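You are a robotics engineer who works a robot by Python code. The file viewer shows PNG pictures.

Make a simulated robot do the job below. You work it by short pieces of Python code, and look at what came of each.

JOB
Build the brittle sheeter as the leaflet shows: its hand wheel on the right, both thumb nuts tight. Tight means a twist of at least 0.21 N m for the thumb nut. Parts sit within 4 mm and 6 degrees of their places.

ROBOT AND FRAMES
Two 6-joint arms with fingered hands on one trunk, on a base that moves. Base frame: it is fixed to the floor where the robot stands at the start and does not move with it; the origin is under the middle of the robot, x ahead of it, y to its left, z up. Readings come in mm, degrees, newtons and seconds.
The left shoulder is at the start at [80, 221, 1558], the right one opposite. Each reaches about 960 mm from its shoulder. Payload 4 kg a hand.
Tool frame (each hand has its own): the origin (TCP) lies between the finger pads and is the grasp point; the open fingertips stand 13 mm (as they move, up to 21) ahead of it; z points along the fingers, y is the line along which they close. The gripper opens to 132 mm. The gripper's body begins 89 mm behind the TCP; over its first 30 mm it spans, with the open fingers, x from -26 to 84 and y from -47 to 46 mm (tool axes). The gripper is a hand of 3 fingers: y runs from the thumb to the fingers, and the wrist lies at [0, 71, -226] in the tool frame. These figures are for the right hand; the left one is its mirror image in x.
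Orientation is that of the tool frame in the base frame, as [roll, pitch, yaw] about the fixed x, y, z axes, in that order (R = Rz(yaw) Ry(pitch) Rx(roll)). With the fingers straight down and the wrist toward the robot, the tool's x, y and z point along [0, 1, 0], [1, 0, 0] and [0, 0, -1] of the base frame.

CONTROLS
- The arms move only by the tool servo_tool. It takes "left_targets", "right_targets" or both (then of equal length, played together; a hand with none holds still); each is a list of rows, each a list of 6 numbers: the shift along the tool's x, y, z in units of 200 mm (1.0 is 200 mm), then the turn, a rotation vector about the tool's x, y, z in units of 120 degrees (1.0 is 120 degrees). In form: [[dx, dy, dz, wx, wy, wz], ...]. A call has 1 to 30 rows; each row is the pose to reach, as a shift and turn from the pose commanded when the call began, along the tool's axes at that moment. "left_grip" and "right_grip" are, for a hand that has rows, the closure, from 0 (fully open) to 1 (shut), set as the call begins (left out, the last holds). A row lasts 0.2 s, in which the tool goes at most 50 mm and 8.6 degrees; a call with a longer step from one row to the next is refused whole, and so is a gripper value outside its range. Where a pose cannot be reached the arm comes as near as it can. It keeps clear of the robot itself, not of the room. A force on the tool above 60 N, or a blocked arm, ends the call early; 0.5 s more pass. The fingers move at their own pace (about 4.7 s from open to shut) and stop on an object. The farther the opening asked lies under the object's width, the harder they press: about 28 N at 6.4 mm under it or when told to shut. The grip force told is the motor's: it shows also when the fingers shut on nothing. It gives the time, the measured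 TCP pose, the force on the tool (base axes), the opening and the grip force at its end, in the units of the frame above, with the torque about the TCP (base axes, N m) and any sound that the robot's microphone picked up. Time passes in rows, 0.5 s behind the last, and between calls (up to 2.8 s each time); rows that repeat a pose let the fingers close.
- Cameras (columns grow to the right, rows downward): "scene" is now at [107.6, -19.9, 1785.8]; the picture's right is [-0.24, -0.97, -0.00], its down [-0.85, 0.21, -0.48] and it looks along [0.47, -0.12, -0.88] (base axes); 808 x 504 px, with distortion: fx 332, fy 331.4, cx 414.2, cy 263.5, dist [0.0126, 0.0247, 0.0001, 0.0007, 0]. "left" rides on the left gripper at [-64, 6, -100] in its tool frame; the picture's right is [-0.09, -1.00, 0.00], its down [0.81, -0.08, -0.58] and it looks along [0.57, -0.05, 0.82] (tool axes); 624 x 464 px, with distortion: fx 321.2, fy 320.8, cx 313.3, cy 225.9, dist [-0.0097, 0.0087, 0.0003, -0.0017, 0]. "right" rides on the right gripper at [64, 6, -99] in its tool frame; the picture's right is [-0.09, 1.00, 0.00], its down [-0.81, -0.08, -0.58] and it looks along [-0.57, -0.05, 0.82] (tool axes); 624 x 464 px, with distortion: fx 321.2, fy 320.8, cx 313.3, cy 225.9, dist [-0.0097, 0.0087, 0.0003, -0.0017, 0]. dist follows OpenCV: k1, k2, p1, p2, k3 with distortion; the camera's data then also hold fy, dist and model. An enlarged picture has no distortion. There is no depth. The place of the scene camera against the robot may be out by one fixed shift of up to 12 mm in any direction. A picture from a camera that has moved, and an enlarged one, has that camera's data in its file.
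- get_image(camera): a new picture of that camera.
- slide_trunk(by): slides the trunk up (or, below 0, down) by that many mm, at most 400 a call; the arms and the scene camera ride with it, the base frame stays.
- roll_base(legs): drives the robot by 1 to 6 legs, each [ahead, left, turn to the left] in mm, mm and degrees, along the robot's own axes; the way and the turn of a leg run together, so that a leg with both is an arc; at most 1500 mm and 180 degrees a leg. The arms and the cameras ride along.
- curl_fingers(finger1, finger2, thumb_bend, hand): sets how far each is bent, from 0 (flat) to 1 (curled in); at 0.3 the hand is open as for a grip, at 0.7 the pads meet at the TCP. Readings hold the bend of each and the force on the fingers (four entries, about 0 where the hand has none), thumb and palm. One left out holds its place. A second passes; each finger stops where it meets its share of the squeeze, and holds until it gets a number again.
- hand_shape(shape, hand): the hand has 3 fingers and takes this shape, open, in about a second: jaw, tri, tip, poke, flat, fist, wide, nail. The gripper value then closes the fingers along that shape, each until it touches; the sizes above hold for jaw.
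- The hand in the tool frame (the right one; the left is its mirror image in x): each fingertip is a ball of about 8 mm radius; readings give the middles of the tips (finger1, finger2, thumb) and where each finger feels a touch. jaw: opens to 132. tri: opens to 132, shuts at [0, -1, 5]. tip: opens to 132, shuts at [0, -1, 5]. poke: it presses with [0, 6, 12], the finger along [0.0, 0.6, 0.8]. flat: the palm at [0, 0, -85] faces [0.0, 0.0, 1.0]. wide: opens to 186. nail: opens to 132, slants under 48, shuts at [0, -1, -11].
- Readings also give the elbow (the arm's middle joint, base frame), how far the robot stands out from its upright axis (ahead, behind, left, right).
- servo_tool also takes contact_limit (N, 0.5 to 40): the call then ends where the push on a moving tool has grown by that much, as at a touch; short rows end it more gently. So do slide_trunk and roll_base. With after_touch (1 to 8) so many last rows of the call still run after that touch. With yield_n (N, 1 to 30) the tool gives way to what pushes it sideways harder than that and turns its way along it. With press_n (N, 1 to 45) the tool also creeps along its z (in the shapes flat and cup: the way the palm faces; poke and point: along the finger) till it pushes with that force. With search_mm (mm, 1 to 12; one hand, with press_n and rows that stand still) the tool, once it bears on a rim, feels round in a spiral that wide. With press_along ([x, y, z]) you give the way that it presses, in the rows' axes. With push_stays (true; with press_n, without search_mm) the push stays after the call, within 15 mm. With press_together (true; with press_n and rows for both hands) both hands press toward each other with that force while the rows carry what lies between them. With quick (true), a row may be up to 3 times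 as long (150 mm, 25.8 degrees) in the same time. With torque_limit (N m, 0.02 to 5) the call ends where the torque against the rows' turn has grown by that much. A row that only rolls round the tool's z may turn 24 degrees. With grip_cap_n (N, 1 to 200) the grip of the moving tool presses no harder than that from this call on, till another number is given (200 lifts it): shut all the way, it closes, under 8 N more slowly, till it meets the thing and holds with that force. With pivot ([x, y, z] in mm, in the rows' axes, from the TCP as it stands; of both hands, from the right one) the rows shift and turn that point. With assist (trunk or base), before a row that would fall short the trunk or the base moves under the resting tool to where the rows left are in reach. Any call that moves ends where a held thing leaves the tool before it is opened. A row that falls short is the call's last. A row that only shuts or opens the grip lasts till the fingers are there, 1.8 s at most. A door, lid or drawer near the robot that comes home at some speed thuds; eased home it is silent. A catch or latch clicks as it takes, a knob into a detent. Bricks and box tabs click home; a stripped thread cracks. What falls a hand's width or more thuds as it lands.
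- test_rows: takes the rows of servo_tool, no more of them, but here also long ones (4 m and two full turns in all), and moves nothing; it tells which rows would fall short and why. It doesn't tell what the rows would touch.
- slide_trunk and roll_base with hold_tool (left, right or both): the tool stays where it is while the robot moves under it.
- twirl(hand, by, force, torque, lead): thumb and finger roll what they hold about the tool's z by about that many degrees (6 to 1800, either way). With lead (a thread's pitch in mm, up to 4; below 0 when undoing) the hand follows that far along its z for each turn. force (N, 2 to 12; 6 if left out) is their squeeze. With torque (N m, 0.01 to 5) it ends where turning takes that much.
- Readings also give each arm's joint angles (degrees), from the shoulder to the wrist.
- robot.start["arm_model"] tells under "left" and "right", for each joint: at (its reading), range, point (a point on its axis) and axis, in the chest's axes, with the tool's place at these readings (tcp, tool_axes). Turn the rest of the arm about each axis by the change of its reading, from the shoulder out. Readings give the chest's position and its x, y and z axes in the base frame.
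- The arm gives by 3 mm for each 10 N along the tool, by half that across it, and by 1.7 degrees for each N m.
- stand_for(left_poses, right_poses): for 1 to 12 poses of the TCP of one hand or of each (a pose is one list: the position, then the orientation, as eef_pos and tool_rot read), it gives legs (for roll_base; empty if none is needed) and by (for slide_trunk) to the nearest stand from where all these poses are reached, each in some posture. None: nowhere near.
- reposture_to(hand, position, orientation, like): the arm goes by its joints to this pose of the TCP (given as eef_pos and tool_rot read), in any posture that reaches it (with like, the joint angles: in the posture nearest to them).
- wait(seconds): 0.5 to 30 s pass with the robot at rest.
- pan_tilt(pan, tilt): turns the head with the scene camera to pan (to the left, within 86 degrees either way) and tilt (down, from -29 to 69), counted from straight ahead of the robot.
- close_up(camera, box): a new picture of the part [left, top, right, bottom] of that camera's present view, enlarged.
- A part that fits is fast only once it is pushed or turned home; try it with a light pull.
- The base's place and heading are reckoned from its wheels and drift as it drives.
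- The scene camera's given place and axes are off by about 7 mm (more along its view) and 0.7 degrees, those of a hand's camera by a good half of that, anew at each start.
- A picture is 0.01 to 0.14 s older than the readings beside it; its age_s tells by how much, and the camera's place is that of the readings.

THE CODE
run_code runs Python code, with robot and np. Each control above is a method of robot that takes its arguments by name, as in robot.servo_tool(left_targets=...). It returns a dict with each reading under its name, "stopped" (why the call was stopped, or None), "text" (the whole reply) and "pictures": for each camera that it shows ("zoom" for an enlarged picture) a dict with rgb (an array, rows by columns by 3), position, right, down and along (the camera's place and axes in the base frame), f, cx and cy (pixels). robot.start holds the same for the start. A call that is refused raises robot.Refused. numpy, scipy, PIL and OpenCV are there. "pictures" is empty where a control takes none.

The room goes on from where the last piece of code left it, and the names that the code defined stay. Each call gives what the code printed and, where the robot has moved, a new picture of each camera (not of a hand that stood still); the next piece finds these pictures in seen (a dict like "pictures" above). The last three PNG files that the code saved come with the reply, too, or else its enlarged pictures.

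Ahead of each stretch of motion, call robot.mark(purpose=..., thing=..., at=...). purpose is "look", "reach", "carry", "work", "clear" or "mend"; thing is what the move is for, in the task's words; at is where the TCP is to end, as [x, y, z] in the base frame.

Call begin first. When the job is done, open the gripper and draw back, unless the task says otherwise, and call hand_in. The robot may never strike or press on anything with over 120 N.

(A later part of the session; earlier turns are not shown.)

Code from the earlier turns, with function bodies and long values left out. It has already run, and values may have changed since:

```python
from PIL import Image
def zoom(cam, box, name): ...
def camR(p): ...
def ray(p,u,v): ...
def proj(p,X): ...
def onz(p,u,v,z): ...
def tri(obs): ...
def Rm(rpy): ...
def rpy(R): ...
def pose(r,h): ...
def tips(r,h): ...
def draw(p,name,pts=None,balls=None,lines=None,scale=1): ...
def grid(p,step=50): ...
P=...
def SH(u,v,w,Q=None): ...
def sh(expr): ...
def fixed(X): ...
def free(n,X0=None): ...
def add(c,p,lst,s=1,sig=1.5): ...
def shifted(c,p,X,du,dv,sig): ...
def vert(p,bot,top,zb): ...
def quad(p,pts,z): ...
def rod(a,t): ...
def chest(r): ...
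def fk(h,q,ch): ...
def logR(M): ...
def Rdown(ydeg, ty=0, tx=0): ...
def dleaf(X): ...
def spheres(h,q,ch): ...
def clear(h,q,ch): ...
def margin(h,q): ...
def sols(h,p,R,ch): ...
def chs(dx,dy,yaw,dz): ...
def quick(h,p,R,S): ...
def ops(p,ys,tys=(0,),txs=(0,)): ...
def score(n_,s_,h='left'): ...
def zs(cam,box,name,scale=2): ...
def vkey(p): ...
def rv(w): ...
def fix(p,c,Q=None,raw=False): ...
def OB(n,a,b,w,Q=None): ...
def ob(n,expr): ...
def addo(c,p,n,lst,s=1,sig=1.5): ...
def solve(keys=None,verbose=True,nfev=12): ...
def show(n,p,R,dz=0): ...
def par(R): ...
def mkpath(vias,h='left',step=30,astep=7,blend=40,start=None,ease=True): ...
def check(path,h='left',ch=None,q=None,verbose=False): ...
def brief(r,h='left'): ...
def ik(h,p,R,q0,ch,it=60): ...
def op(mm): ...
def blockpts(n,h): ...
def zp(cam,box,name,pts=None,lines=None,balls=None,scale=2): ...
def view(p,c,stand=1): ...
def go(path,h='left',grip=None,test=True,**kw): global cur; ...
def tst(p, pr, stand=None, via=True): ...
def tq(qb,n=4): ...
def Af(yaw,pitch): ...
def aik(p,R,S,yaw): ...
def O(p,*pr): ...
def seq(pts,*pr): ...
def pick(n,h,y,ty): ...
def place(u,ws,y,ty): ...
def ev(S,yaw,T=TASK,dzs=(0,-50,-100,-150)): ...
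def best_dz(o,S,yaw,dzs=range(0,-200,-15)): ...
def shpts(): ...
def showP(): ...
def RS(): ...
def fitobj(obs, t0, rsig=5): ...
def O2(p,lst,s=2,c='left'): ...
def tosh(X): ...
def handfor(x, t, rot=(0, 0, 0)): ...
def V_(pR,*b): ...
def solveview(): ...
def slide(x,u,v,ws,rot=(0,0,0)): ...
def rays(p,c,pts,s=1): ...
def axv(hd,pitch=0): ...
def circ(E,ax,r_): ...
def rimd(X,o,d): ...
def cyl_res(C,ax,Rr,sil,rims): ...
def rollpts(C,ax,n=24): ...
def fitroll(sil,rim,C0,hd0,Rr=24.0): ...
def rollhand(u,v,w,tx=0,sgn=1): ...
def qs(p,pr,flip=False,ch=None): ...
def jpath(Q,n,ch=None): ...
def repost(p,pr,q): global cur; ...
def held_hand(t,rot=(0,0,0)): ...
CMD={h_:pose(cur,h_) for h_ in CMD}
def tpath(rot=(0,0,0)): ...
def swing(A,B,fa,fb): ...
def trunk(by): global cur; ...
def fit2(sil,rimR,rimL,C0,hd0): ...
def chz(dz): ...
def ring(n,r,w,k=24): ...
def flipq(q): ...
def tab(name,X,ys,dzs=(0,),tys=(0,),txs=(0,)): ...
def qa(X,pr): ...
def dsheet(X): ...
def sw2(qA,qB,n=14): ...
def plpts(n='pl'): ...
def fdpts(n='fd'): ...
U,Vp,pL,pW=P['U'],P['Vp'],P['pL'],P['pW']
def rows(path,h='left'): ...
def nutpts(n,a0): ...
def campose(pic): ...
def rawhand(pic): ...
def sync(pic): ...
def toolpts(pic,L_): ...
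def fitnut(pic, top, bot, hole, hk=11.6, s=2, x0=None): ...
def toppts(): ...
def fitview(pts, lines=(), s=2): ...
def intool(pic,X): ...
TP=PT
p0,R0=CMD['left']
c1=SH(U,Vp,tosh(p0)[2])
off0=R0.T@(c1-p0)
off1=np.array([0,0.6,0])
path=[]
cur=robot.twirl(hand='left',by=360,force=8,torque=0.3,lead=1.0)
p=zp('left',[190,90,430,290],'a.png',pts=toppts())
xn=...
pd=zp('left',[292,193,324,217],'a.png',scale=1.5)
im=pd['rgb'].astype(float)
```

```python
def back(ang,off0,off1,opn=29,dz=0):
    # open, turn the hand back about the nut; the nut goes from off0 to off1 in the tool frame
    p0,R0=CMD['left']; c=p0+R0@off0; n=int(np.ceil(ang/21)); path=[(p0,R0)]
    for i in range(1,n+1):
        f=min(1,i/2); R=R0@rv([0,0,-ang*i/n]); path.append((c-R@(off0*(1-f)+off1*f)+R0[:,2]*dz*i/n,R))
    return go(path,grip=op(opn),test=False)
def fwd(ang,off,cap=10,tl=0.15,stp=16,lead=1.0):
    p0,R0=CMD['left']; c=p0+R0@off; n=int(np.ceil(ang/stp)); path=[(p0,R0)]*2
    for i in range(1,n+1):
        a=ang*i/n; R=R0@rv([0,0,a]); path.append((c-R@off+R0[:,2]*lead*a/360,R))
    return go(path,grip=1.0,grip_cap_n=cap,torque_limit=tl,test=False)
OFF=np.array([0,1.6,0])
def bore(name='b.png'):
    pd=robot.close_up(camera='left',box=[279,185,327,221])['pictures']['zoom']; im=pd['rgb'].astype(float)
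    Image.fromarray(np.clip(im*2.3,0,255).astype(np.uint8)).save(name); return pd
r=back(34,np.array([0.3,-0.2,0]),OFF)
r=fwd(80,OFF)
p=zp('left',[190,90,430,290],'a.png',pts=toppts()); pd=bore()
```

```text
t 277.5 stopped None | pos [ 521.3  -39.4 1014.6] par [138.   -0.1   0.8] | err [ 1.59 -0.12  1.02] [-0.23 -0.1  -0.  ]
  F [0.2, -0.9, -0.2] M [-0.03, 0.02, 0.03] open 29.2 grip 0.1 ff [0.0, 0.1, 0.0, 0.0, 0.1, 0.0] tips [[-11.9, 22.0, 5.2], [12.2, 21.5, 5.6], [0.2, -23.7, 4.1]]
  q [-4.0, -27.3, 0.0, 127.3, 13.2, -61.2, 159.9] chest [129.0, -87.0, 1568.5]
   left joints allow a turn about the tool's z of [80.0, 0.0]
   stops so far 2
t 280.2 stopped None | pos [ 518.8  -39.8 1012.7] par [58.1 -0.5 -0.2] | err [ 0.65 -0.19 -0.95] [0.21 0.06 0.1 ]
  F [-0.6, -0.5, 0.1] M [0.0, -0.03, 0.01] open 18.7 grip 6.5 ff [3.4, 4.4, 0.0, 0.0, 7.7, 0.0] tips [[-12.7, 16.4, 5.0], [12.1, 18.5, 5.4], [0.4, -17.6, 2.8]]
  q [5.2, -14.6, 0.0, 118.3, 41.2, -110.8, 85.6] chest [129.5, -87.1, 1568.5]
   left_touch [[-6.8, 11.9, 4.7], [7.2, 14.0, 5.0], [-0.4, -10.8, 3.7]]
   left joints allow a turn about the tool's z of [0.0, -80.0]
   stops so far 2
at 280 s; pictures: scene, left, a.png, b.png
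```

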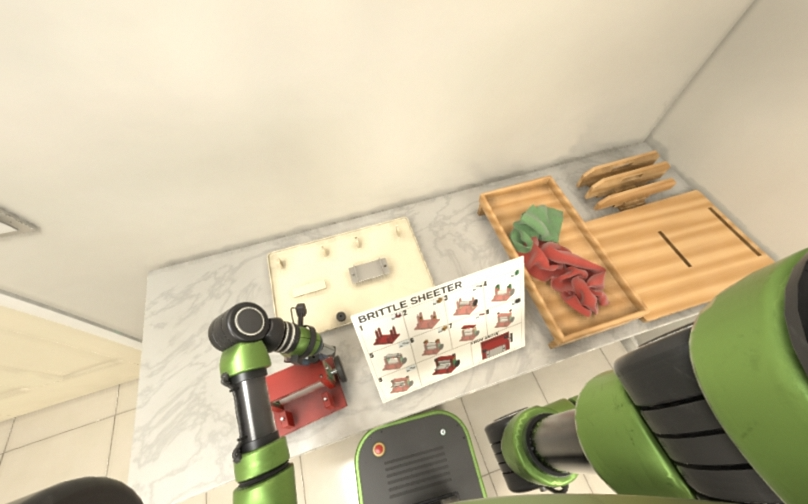

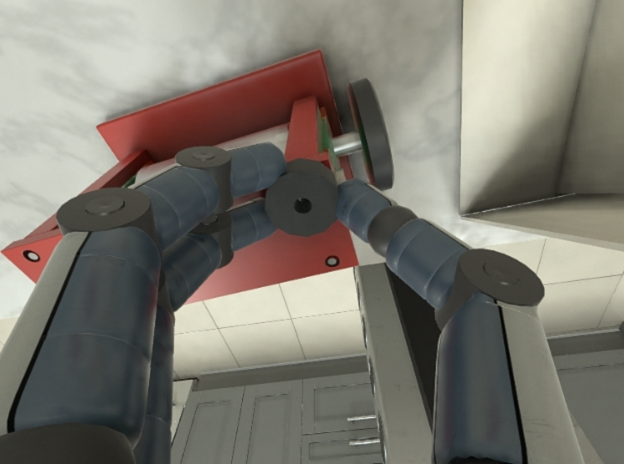

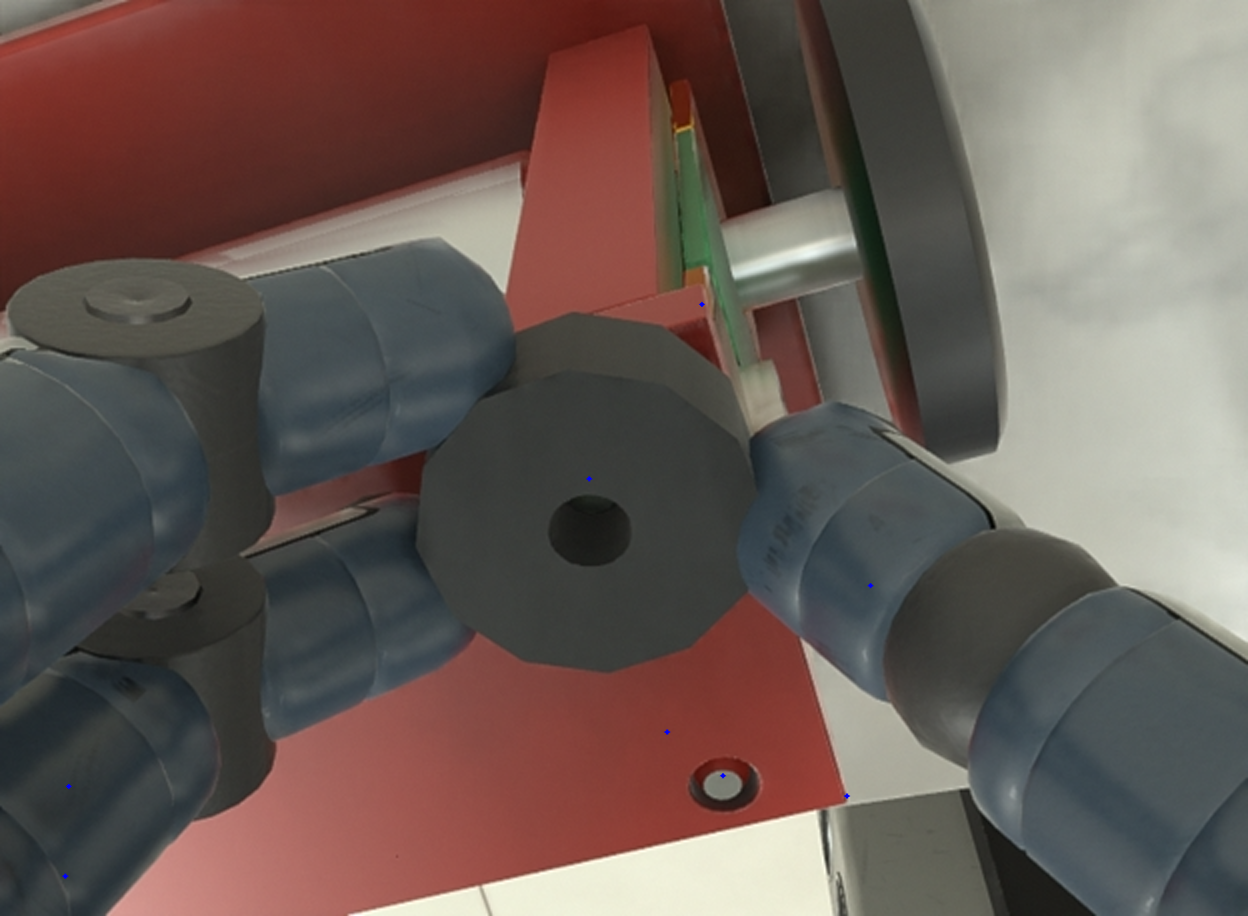

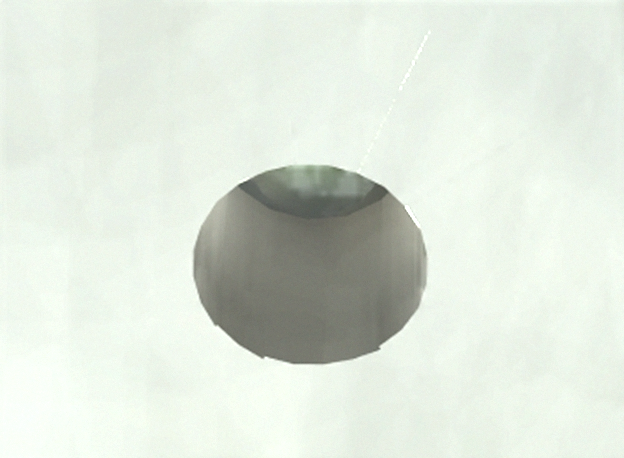

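```python
import io,contextlib
def rundown(n,ang,lead=0.5):
    for i in range(n):
        with contextlib.redirect_stdout(io.StringIO()):
            rb=back(ang,OFF,OFF)
            if rb['stopped']: r=rb
            else: r=fwd(ang,OFF,tl=0.12,lead=lead)
        print(i,r['clock'],r['stopped'],'y',par(pose(r,'left')[1]).round(1),'pos',tosh(pose(r,'left')[0]).round(1),'F',r['left_ft_force'],'M',r['left_moment'],'ff',r['left_finger forces'],[ (k,r[k]) for k in r if 'sound' in k or 'heard' in k])
        if r['stopped'] or abs(r['left_moment'][2])>0.11 or np.linalg.norm(r['left_ft_force'])>5: break
    return r
r=rundown(7,80)
p=zp('left',[190,90,430,290],'a.png',pts=toppts()); pd=bore()
```

```text
0 285.2 None y [58.1 -0.5  0.2] pos [ 69.6  21.3 148.7] F [0.2, 0.0, 0.2] M [0.04, 0.0, 0.04] ff [4.2, 5.9, 0.1, 0.0, 9.3, 0.1] []
1 290.4 None y [58.1 -0.7  0.1] pos [ 69.4  20.8 149.8] F [-2.1, 0.5, 0.8] M [0.02, -0.01, 0.0] ff [4.4, 4.9, 0.1, 0.1, 9.5, 0.0] []
2 295.3 None y [58.2 -0.6 -0.1] pos [ 69.2  22.7 150.4] F [0.9, 0.8, -0.5] M [0.03, -0.01, 0.04] ff [4.3, 5.3, 0.0, 0.0, 7.4, 0.0] []
3 300.2 None y [58.2 -0.6 -0.1] pos [ 69.   21.8 148.8] F [-2.6, 1.6, 0.3] M [-0.01, 0.02, 0.04] ff [3.9, 5.2, 0.0, 0.0, 7.6, 0.0] []
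4 305.2 None y [58.  -0.9  0.1] pos [ 69.5  22.2 149.5] F [-1.0, 1.6, 0.5] M [0.02, 0.05, 0.0] ff [4.3, 5.2, 0.0, 0.1, 8.4, 0.1] []
5 310.1 None y [58.  -0.9  0. ] pos [ 68.6  20.3 150.4] F [-2.1, 2.3, -0.4] M [0.02, -0.02, 0.06] ff [5.1, 4.9, 0.1, 0.0, 8.3, 0.0] []
6 315.1 None y [58.  -0.9  0. ] pos [ 69.6  21.1 148.9] F [-3.1, -0.9, 1.0] M [0.01, 0.02, 0.04] ff [3.8, 5.8, 0.1, 0.1, 10.5, 0.0] []
at 315 s; pictures: scene, a.png, b.png
```

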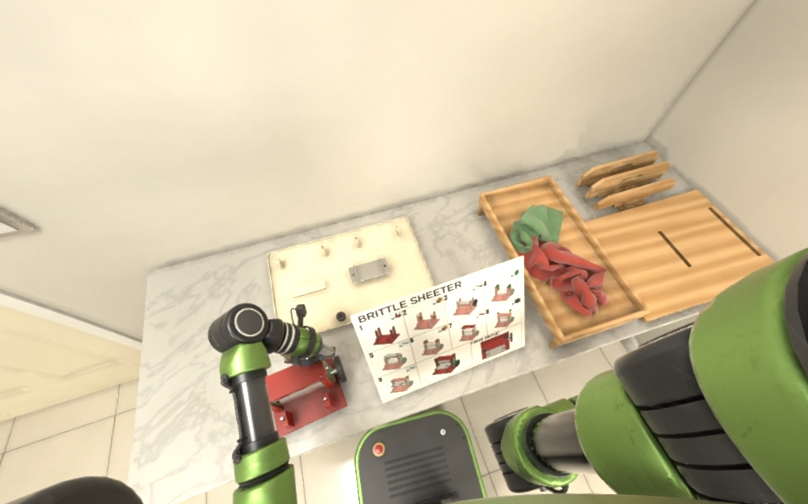

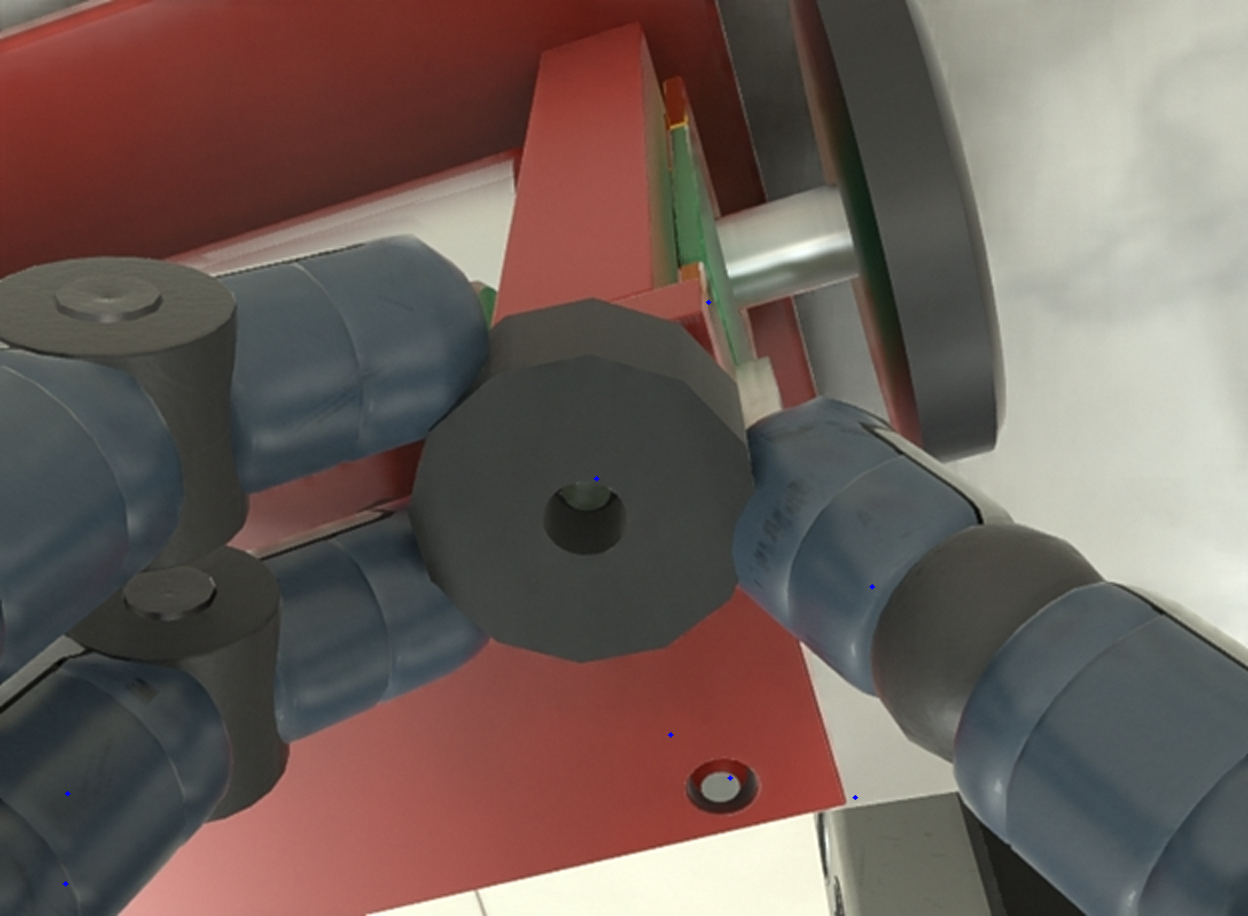

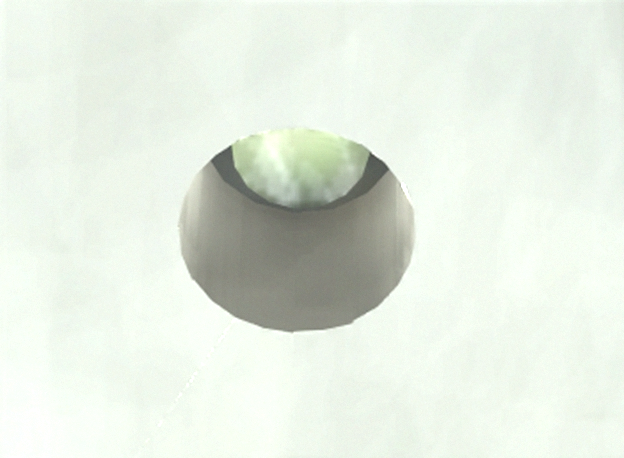

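```python
r=rundown(6,80,lead=0.2)
p=zp('left',[190,90,430,290],'a.png',pts=toppts()); pd=bore()
print(r['text'])
```

```text
0 320.2 None y [58.3 -0.8  0.3] pos [ 68.5  21.8 148.7] F [-2.8, -0.2, -0.2] M [0.01, 0.02, 0.06] ff [3.9, 4.6, 0.0, 0.0, 9.7, 0.1] []
1 325.1 None y [58.  -0.8 -0.1] pos [ 71.   21.6 148.7] F [-0.2, 1.7, 0.0] M [0.06, 0.0, 0.01] ff [3.6, 4.5, 0.1, 0.0, 7.1, 0.0] []
2 330.4 None y [57.7 -0.6  0.2] pos [ 69.9  20.3 148.9] F [-2.9, 0.0, -1.2] M [-0.02, 0.03, 0.02] ff [4.6, 3.9, 0.1, 0.0, 9.1, 0.0] []
3 335.4 None y [57.8 -0.8  0.4] pos [ 69.1  22.5 149. ] F [-1.8, 0.2, -0.9] M [0.02, -0.01, -0.02] ff [2.6, 5.5, 0.0, 0.0, 9.0, 0.0] []
4 340.4 None y [58.  -0.4  0.1] pos [ 69.4  20.9 149.6] F [-3.0, 0.4, 1.0] M [0.0, 0.04, 0.06] ff [3.0, 5.3, 0.0, 0.0, 8.9, 0.1] []
5 345.3 None y [58.3 -0.9  0.3] pos [ 69.1  21.4 150.7] F [-1.8, 3.0, -0.7] M [0.04, -0.01, 0.08] ff [3.7, 5.6, 0.0, 0.1, 7.0, 0.0] []
clock: 345.3
left_eef_pos: [517.4, -39.2, 1013.2]
left_tool_rot: [-179.7, 0.9, 148.3]
left_ft_force: [-1.8, 3.0, -0.7]
left_moment: [0.04, -0.01, 0.08]
left_opening: 21.4
left_grip_force: 10.2
left_shape: tip
left_bend: [0.64, 0.64, 0.63]
left_finger forces: [3.7, 5.6, 0.0, 0.1, 7.0, 0.0]
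left_fingertips: [[-12.4, 17.0, 5.2], [12.3, 16.1, 4.5], [0.7, -18.7, 3.5]]
left_touch: [[-9.6, 12.4, 5.2], [8.1, 11.9, 4.8], [-0.7, -11.7, 3.4]]
left_joint angles: [5.5, -14.9, 0.0, 118.3, 41.5, -110.6, 85.2]
left_elbow: [220.5, 111.7, 1196.5]
right_eef_pos: [-11.9, -587.2, 947.2]
right_tool_rot: [-179.9, -0.1, 69.9]
right_ft_force: [0.5, -0.1, -0.7]
right_moment: [0.0, 0.03, -0.02]
right_opening: 132.0
right_grip_force: 0.1
right_shape: jaw
right_bend: [0.3, 0.3, 0.3]
right_finger forces: [0.0, 0.1, 0.1, 0.0, 0.0, 0.1]
right_fingertips: [[11.7, 74.2, 4.7], [-12.3, 74.1, 5.7], [0.6, -74.8, 4.2]]
right_joint angles: [84.0, -12.2, 0.0, 105.4, -40.1, -96.4, -87.5]
right_elbow: [133.4, -279.9, 1193.4]
left joints allow a turn about the tool's z of: [0.0, -80.0]
trunk travel left (down, up): [-820.0, 20.0]
robot x, y, heading: [126.3, -86.0, -20.2]
stands out: [439.0, 290.0, 307.0, 561.0]
chest position: [128.0, -84.4, 1566.2]
chest axes: [[0.9388, -0.3444, -0.0005], [0.3444, 0.9388, 0.0001], [0.0004, -0.0003, 1.0]]
head pan, tilt: [-14.0, 61.0]
stops so far: 2
at 345 s; pictures: scene, left, a.png, b.png
```

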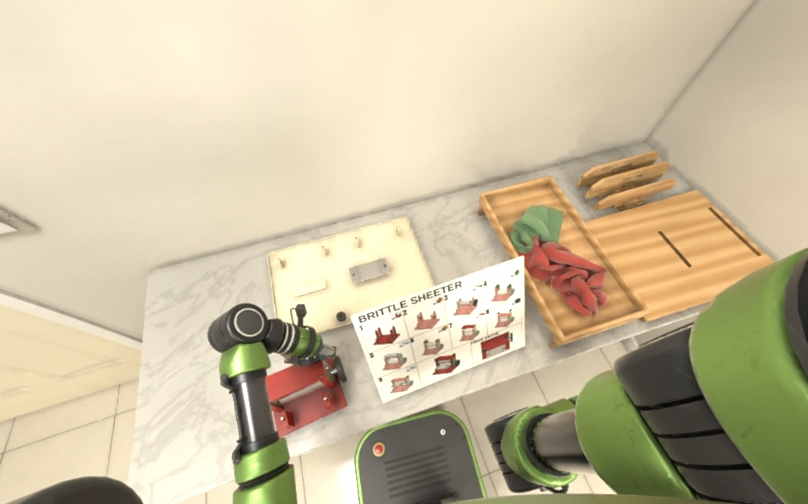

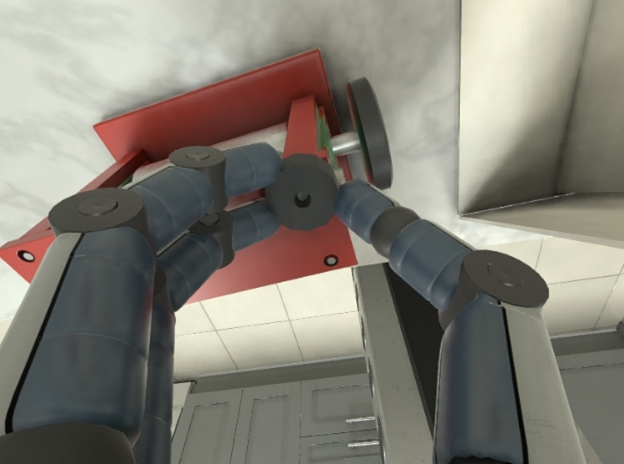

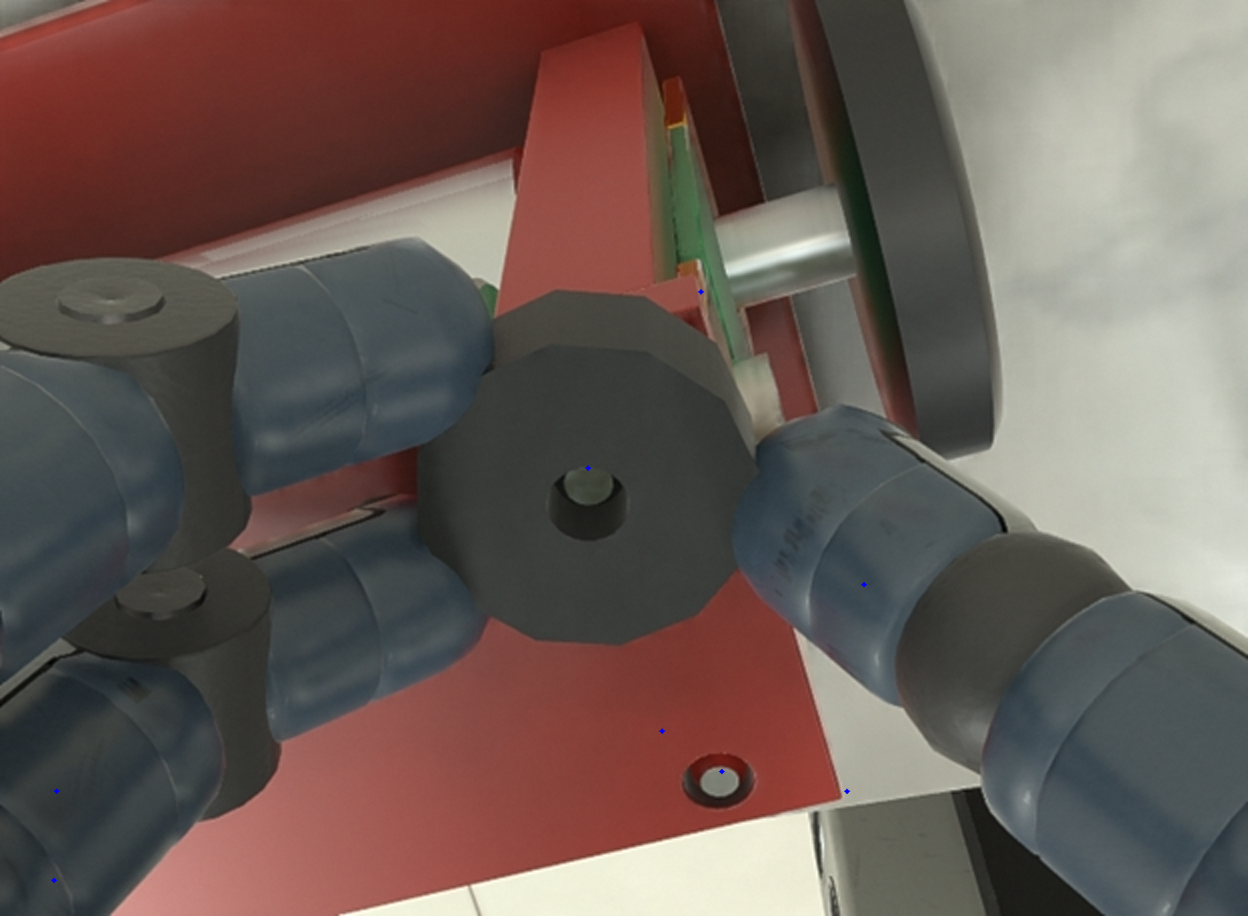

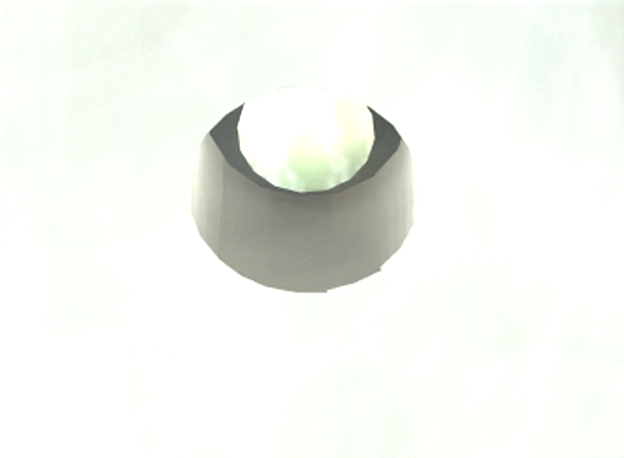

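```python
r=back(72,OFF,OFF)
r=fwd(72,OFF,cap=24,tl=0.26,stp=4,lead=0.2)
p=zp('left',[190,90,430,290],'a.png',pts=toppts()); pd=bore()
```

```text
t 347.7 stopped None | pos [ 520.5  -39.5 1012.2] par [130.    0.    0.8] | err [ 1.14 -0.15 -0.14] [-0.07 -0.11  0.03]
  F [-0.1, -0.4, -0.8] M [0.01, 0.04, 0.0] open 28.0 grip 0.1 ff [0.0, 0.0, 0.0, 0.0, 0.0, 0.0] tips [[-12.4, 22.0, 4.9], [12.4, 22.2, 5.3], [-0.3, -22.3, 3.6]]
  q [-1.8, -26.8, 0.0, 126.7, 19.9, -63.9, 149.0] chest [127.9, -84.9, 1566.2]
   left joints allow a turn about the tool's z of [70.0, -10.0]
   stops so far 2
t 354.4 stopped None | pos [ 517.6  -39.8 1012.4] par [58.3 -0.6 -0.1] | err [-0.22 -0.28  0.16] [ 0.33 -0.13  0.33]
  F [-3.1, -0.6, -0.2] M [0.09, 0.06, 0.22] open 18.3 grip 23.9 ff [9.1, 15.7, 0.1, 0.0, 24.0, 0.0] tips [[-12.3, 16.5, 5.2], [11.9, 16.1, 5.0], [-0.5, -16.1, 3.2]]
  q [5.2, -14.9, 0.0, 118.2, 41.2, -110.2, 85.5] chest [127.9, -86.4, 1567.4]
   left_touch [[-8.1, 13.3, 4.8], [8.5, 13.0, 5.8], [-0.4, -9.9, 2.9]]
   left joints allow a turn about the tool's z of [0.0, -80.0]
   stops so far 2
at 354 s; pictures: scene, left, a.png, b.png
```

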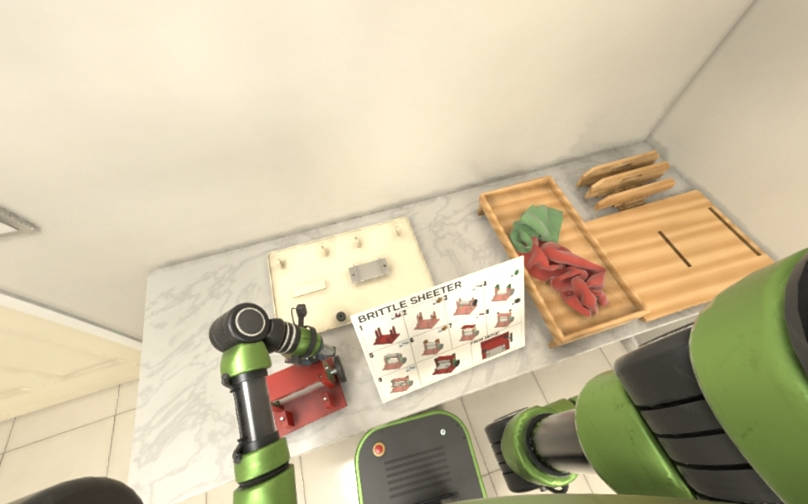

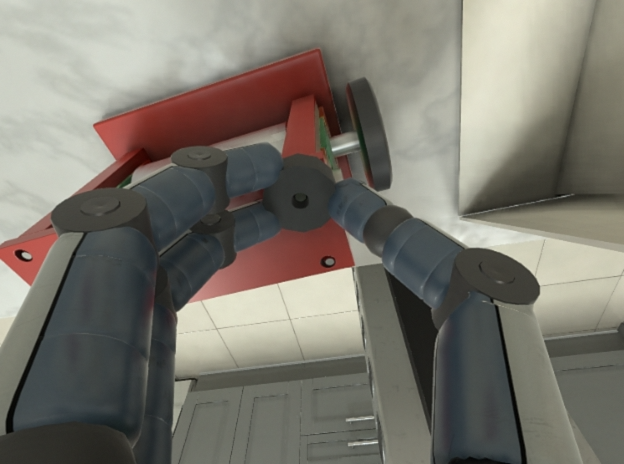

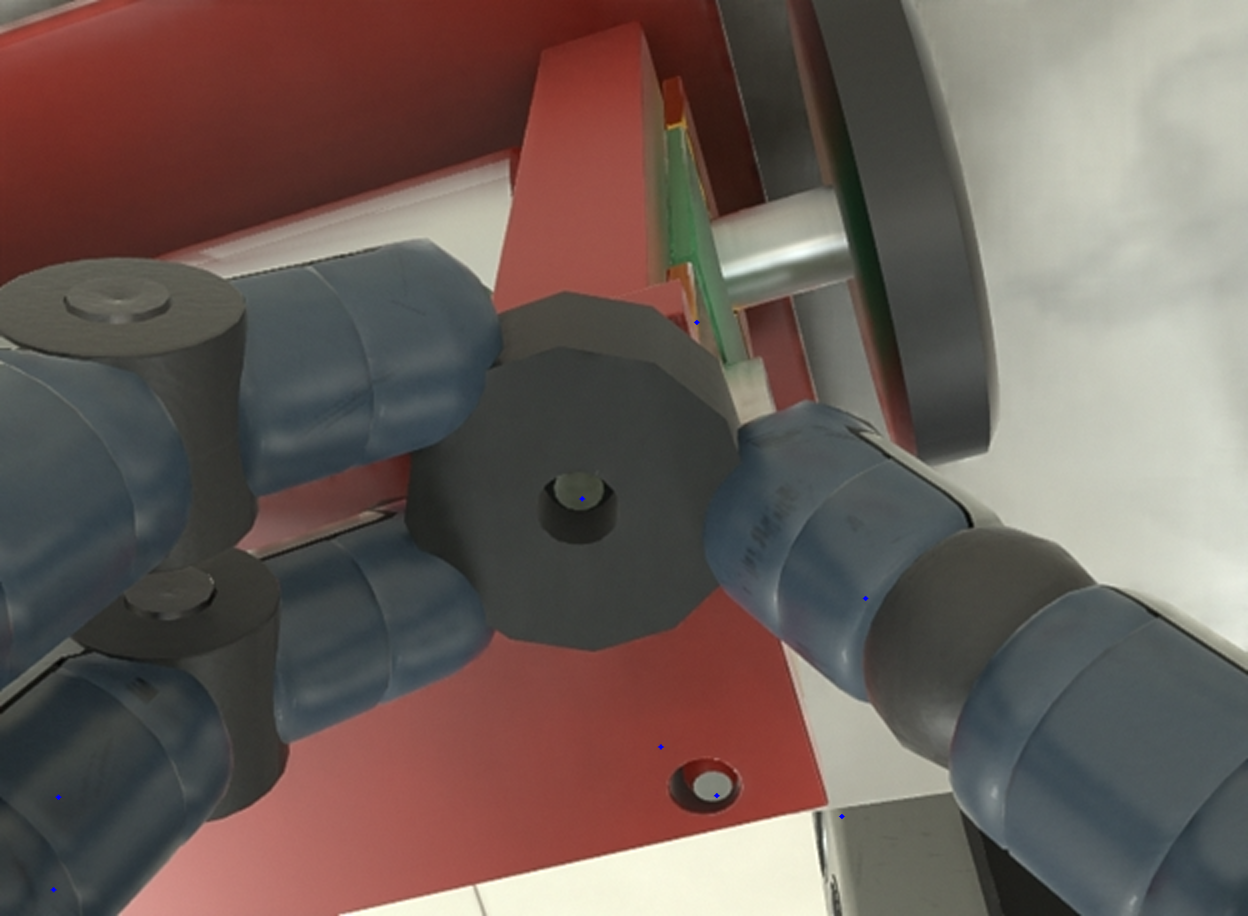

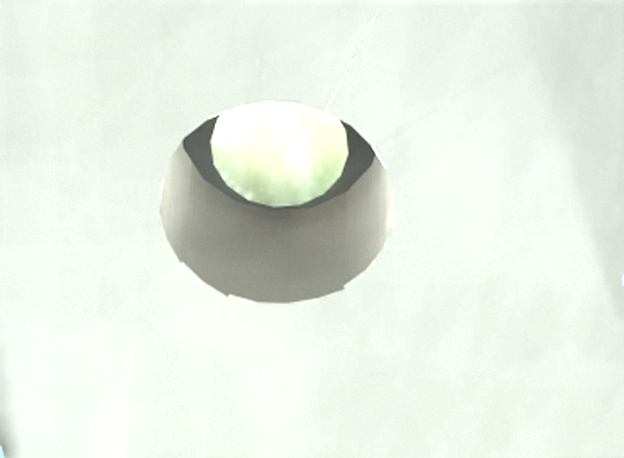

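```python
r=back(54,OFF,np.array([0,1.8,0]))
r=fwd(54,np.array([0,1.8,0]),cap=28,tl=0.30,stp=3,lead=0.2)
p=zp('left',[190,90,430,290],'a.png',pts=toppts()); pd=bore()
ps=zp('scene',[245,340,375,440],'c.png',pts=toppts(),scale=1.6)
```

```text
t 356.6 stopped None | pos [ 521.1  -40.6 1014.3] par [111.8  -0.4   0.6] | err [ 1.82 -0.68  1.99] [ 0.06 -0.12 -0.27]
  F [-0.4, -1.0, -0.4] M [0.0, -0.05, 0.02] open 29.5 grip 0.1 ff [0.0, 0.0, 0.0, 0.0, 0.0, 0.0] tips [[-11.7, 23.1, 4.7], [11.9, 22.9, 5.6], [0.4, -23.4, 3.7]]
  q [2.4, -24.3, 0.0, 125.3, 31.0, -74.5, 128.3] chest [128.2, -86.3, 1567.4]
   left joints allow a turn about the tool's z of [60.0, -30.0]
   stops so far 2
t 361.9 stopped stopped in row 15 (left hand): the torque grew by the amount asked; the commanded pose is now the measured one | pos [ 518.4  -41.6 1012. ] par [77.5 -0.4 -0.1] | err [ 0.2  -1.62 -0.86] [ 0.3   0.17 19.51]
  F [-1.7, 1.6, 0.4] M [0.06, 0.04, 0.26] open 19.4 grip 28.1 ff [10.9, 19.5, 0.1, 0.0, 25.3, 0.0] tips [[-11.9, 16.5, 4.8], [12.2, 16.5, 5.4], [0.2, -16.7, 3.3]]
  q [5.3, -18.1, 0.0, 120.9, 40.2, -98.0, 99.7] chest [127.9, -85.9, 1567.4]
   left_touch [[-8.5, 12.7, 5.0], [8.1, 13.2, 5.2], [0.0, -10.3, 3.6]]
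   left joints allow a turn about the tool's z of [20.0, -60.0]
   stops so far 2
   stopped in row 15 (left hand) the torque grew by the amount asked; the commanded pose is now the measured one
at 362 s; pictures: scene, left, a.png, b.png, c.png
```

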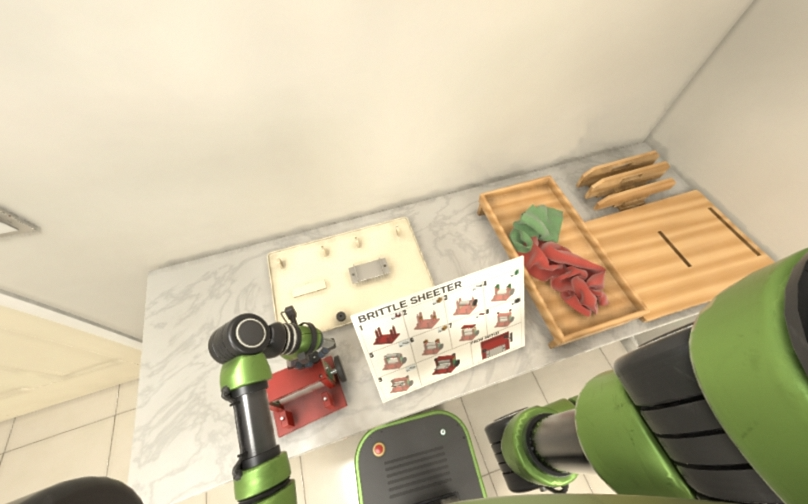

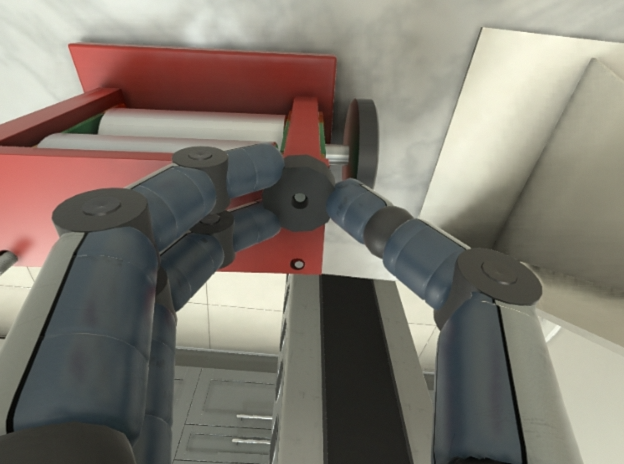

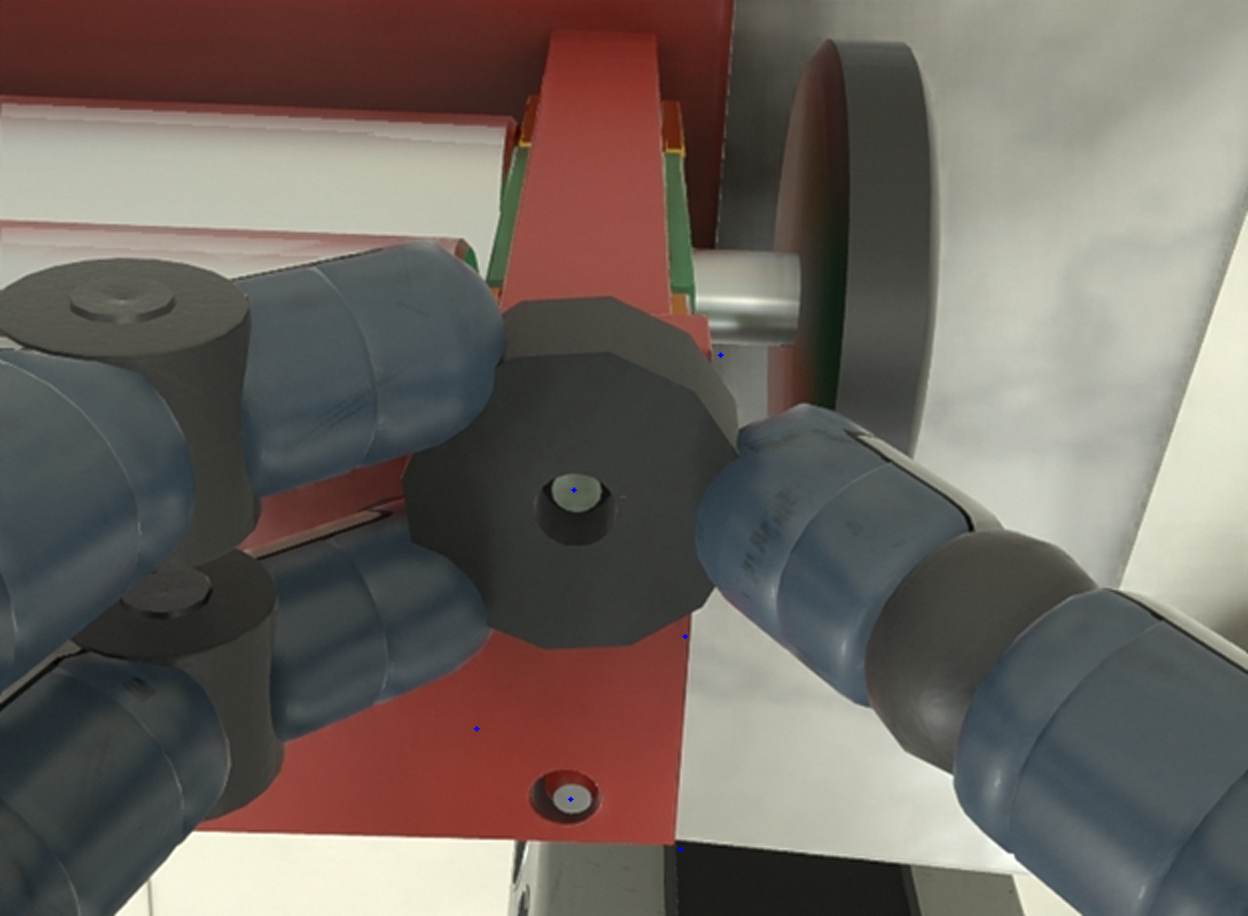

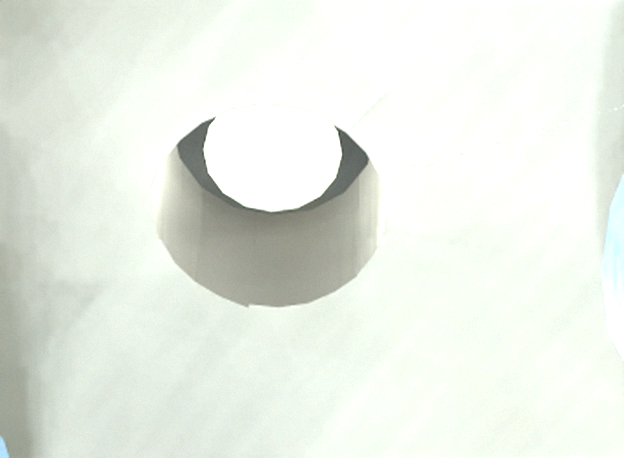

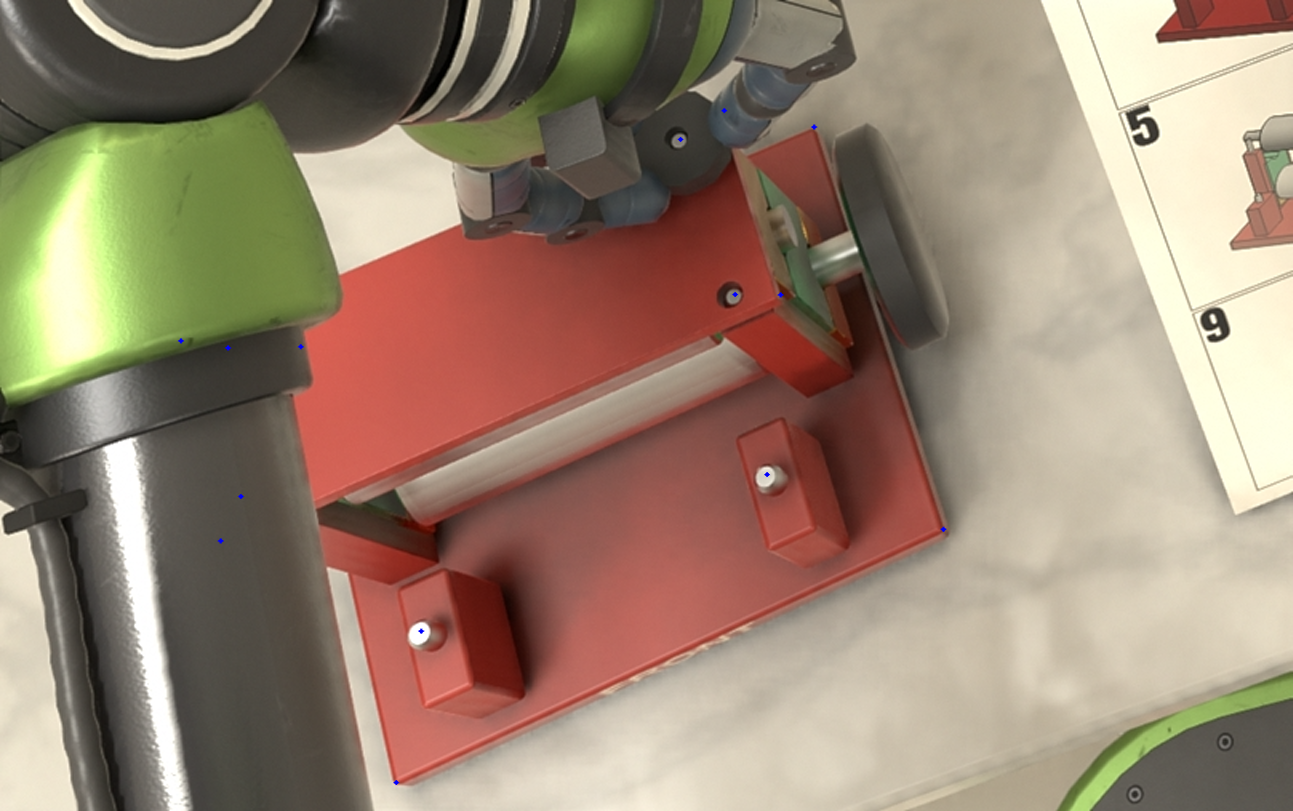

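```python
p0,R0=CMD['left']; off=np.array([0,2.3,0]); c=p0+R0@off
path=[(c-R0@rv([0,0,a])@off,R0@rv([0,0,a])) for a in (3,6,9,12)]
r=go(path,torque_limit=0.12,test=False)
p=zp('left',[190,90,430,290],'a.png',pts=toppts())
```

```text
t 363.4 stopped None | pos [ 518.   -41.4 1012. ] par [66.  -0.6 -0.3] | err [0.06 0.05 0.  ] [ 0.01 -0.26  0.5 ]
  F [-5.4, 2.6, -1.0] M [0.09, 0.04, 0.32] open 19.4 grip 27.9 ff [10.2, 21.7, 0.0, 0.0, 26.4, 0.0] tips [[-11.9, 16.5, 4.8], [12.2, 16.5, 5.4], [0.2, -16.7, 3.3]]
  q [5.2, -16.0, 0.0, 119.2, 41.0, -105.5, 91.3] chest [127.7, -83.9, 1566.8]
   left_touch [[-7.7, 12.9, 5.0], [8.1, 12.8, 5.2], [-0.1, -9.5, 2.7]]
   left joints allow a turn about the tool's z of [10.0, -80.0]
   stops so far 2
at 363 s; pictures: scene, left, a.png
```

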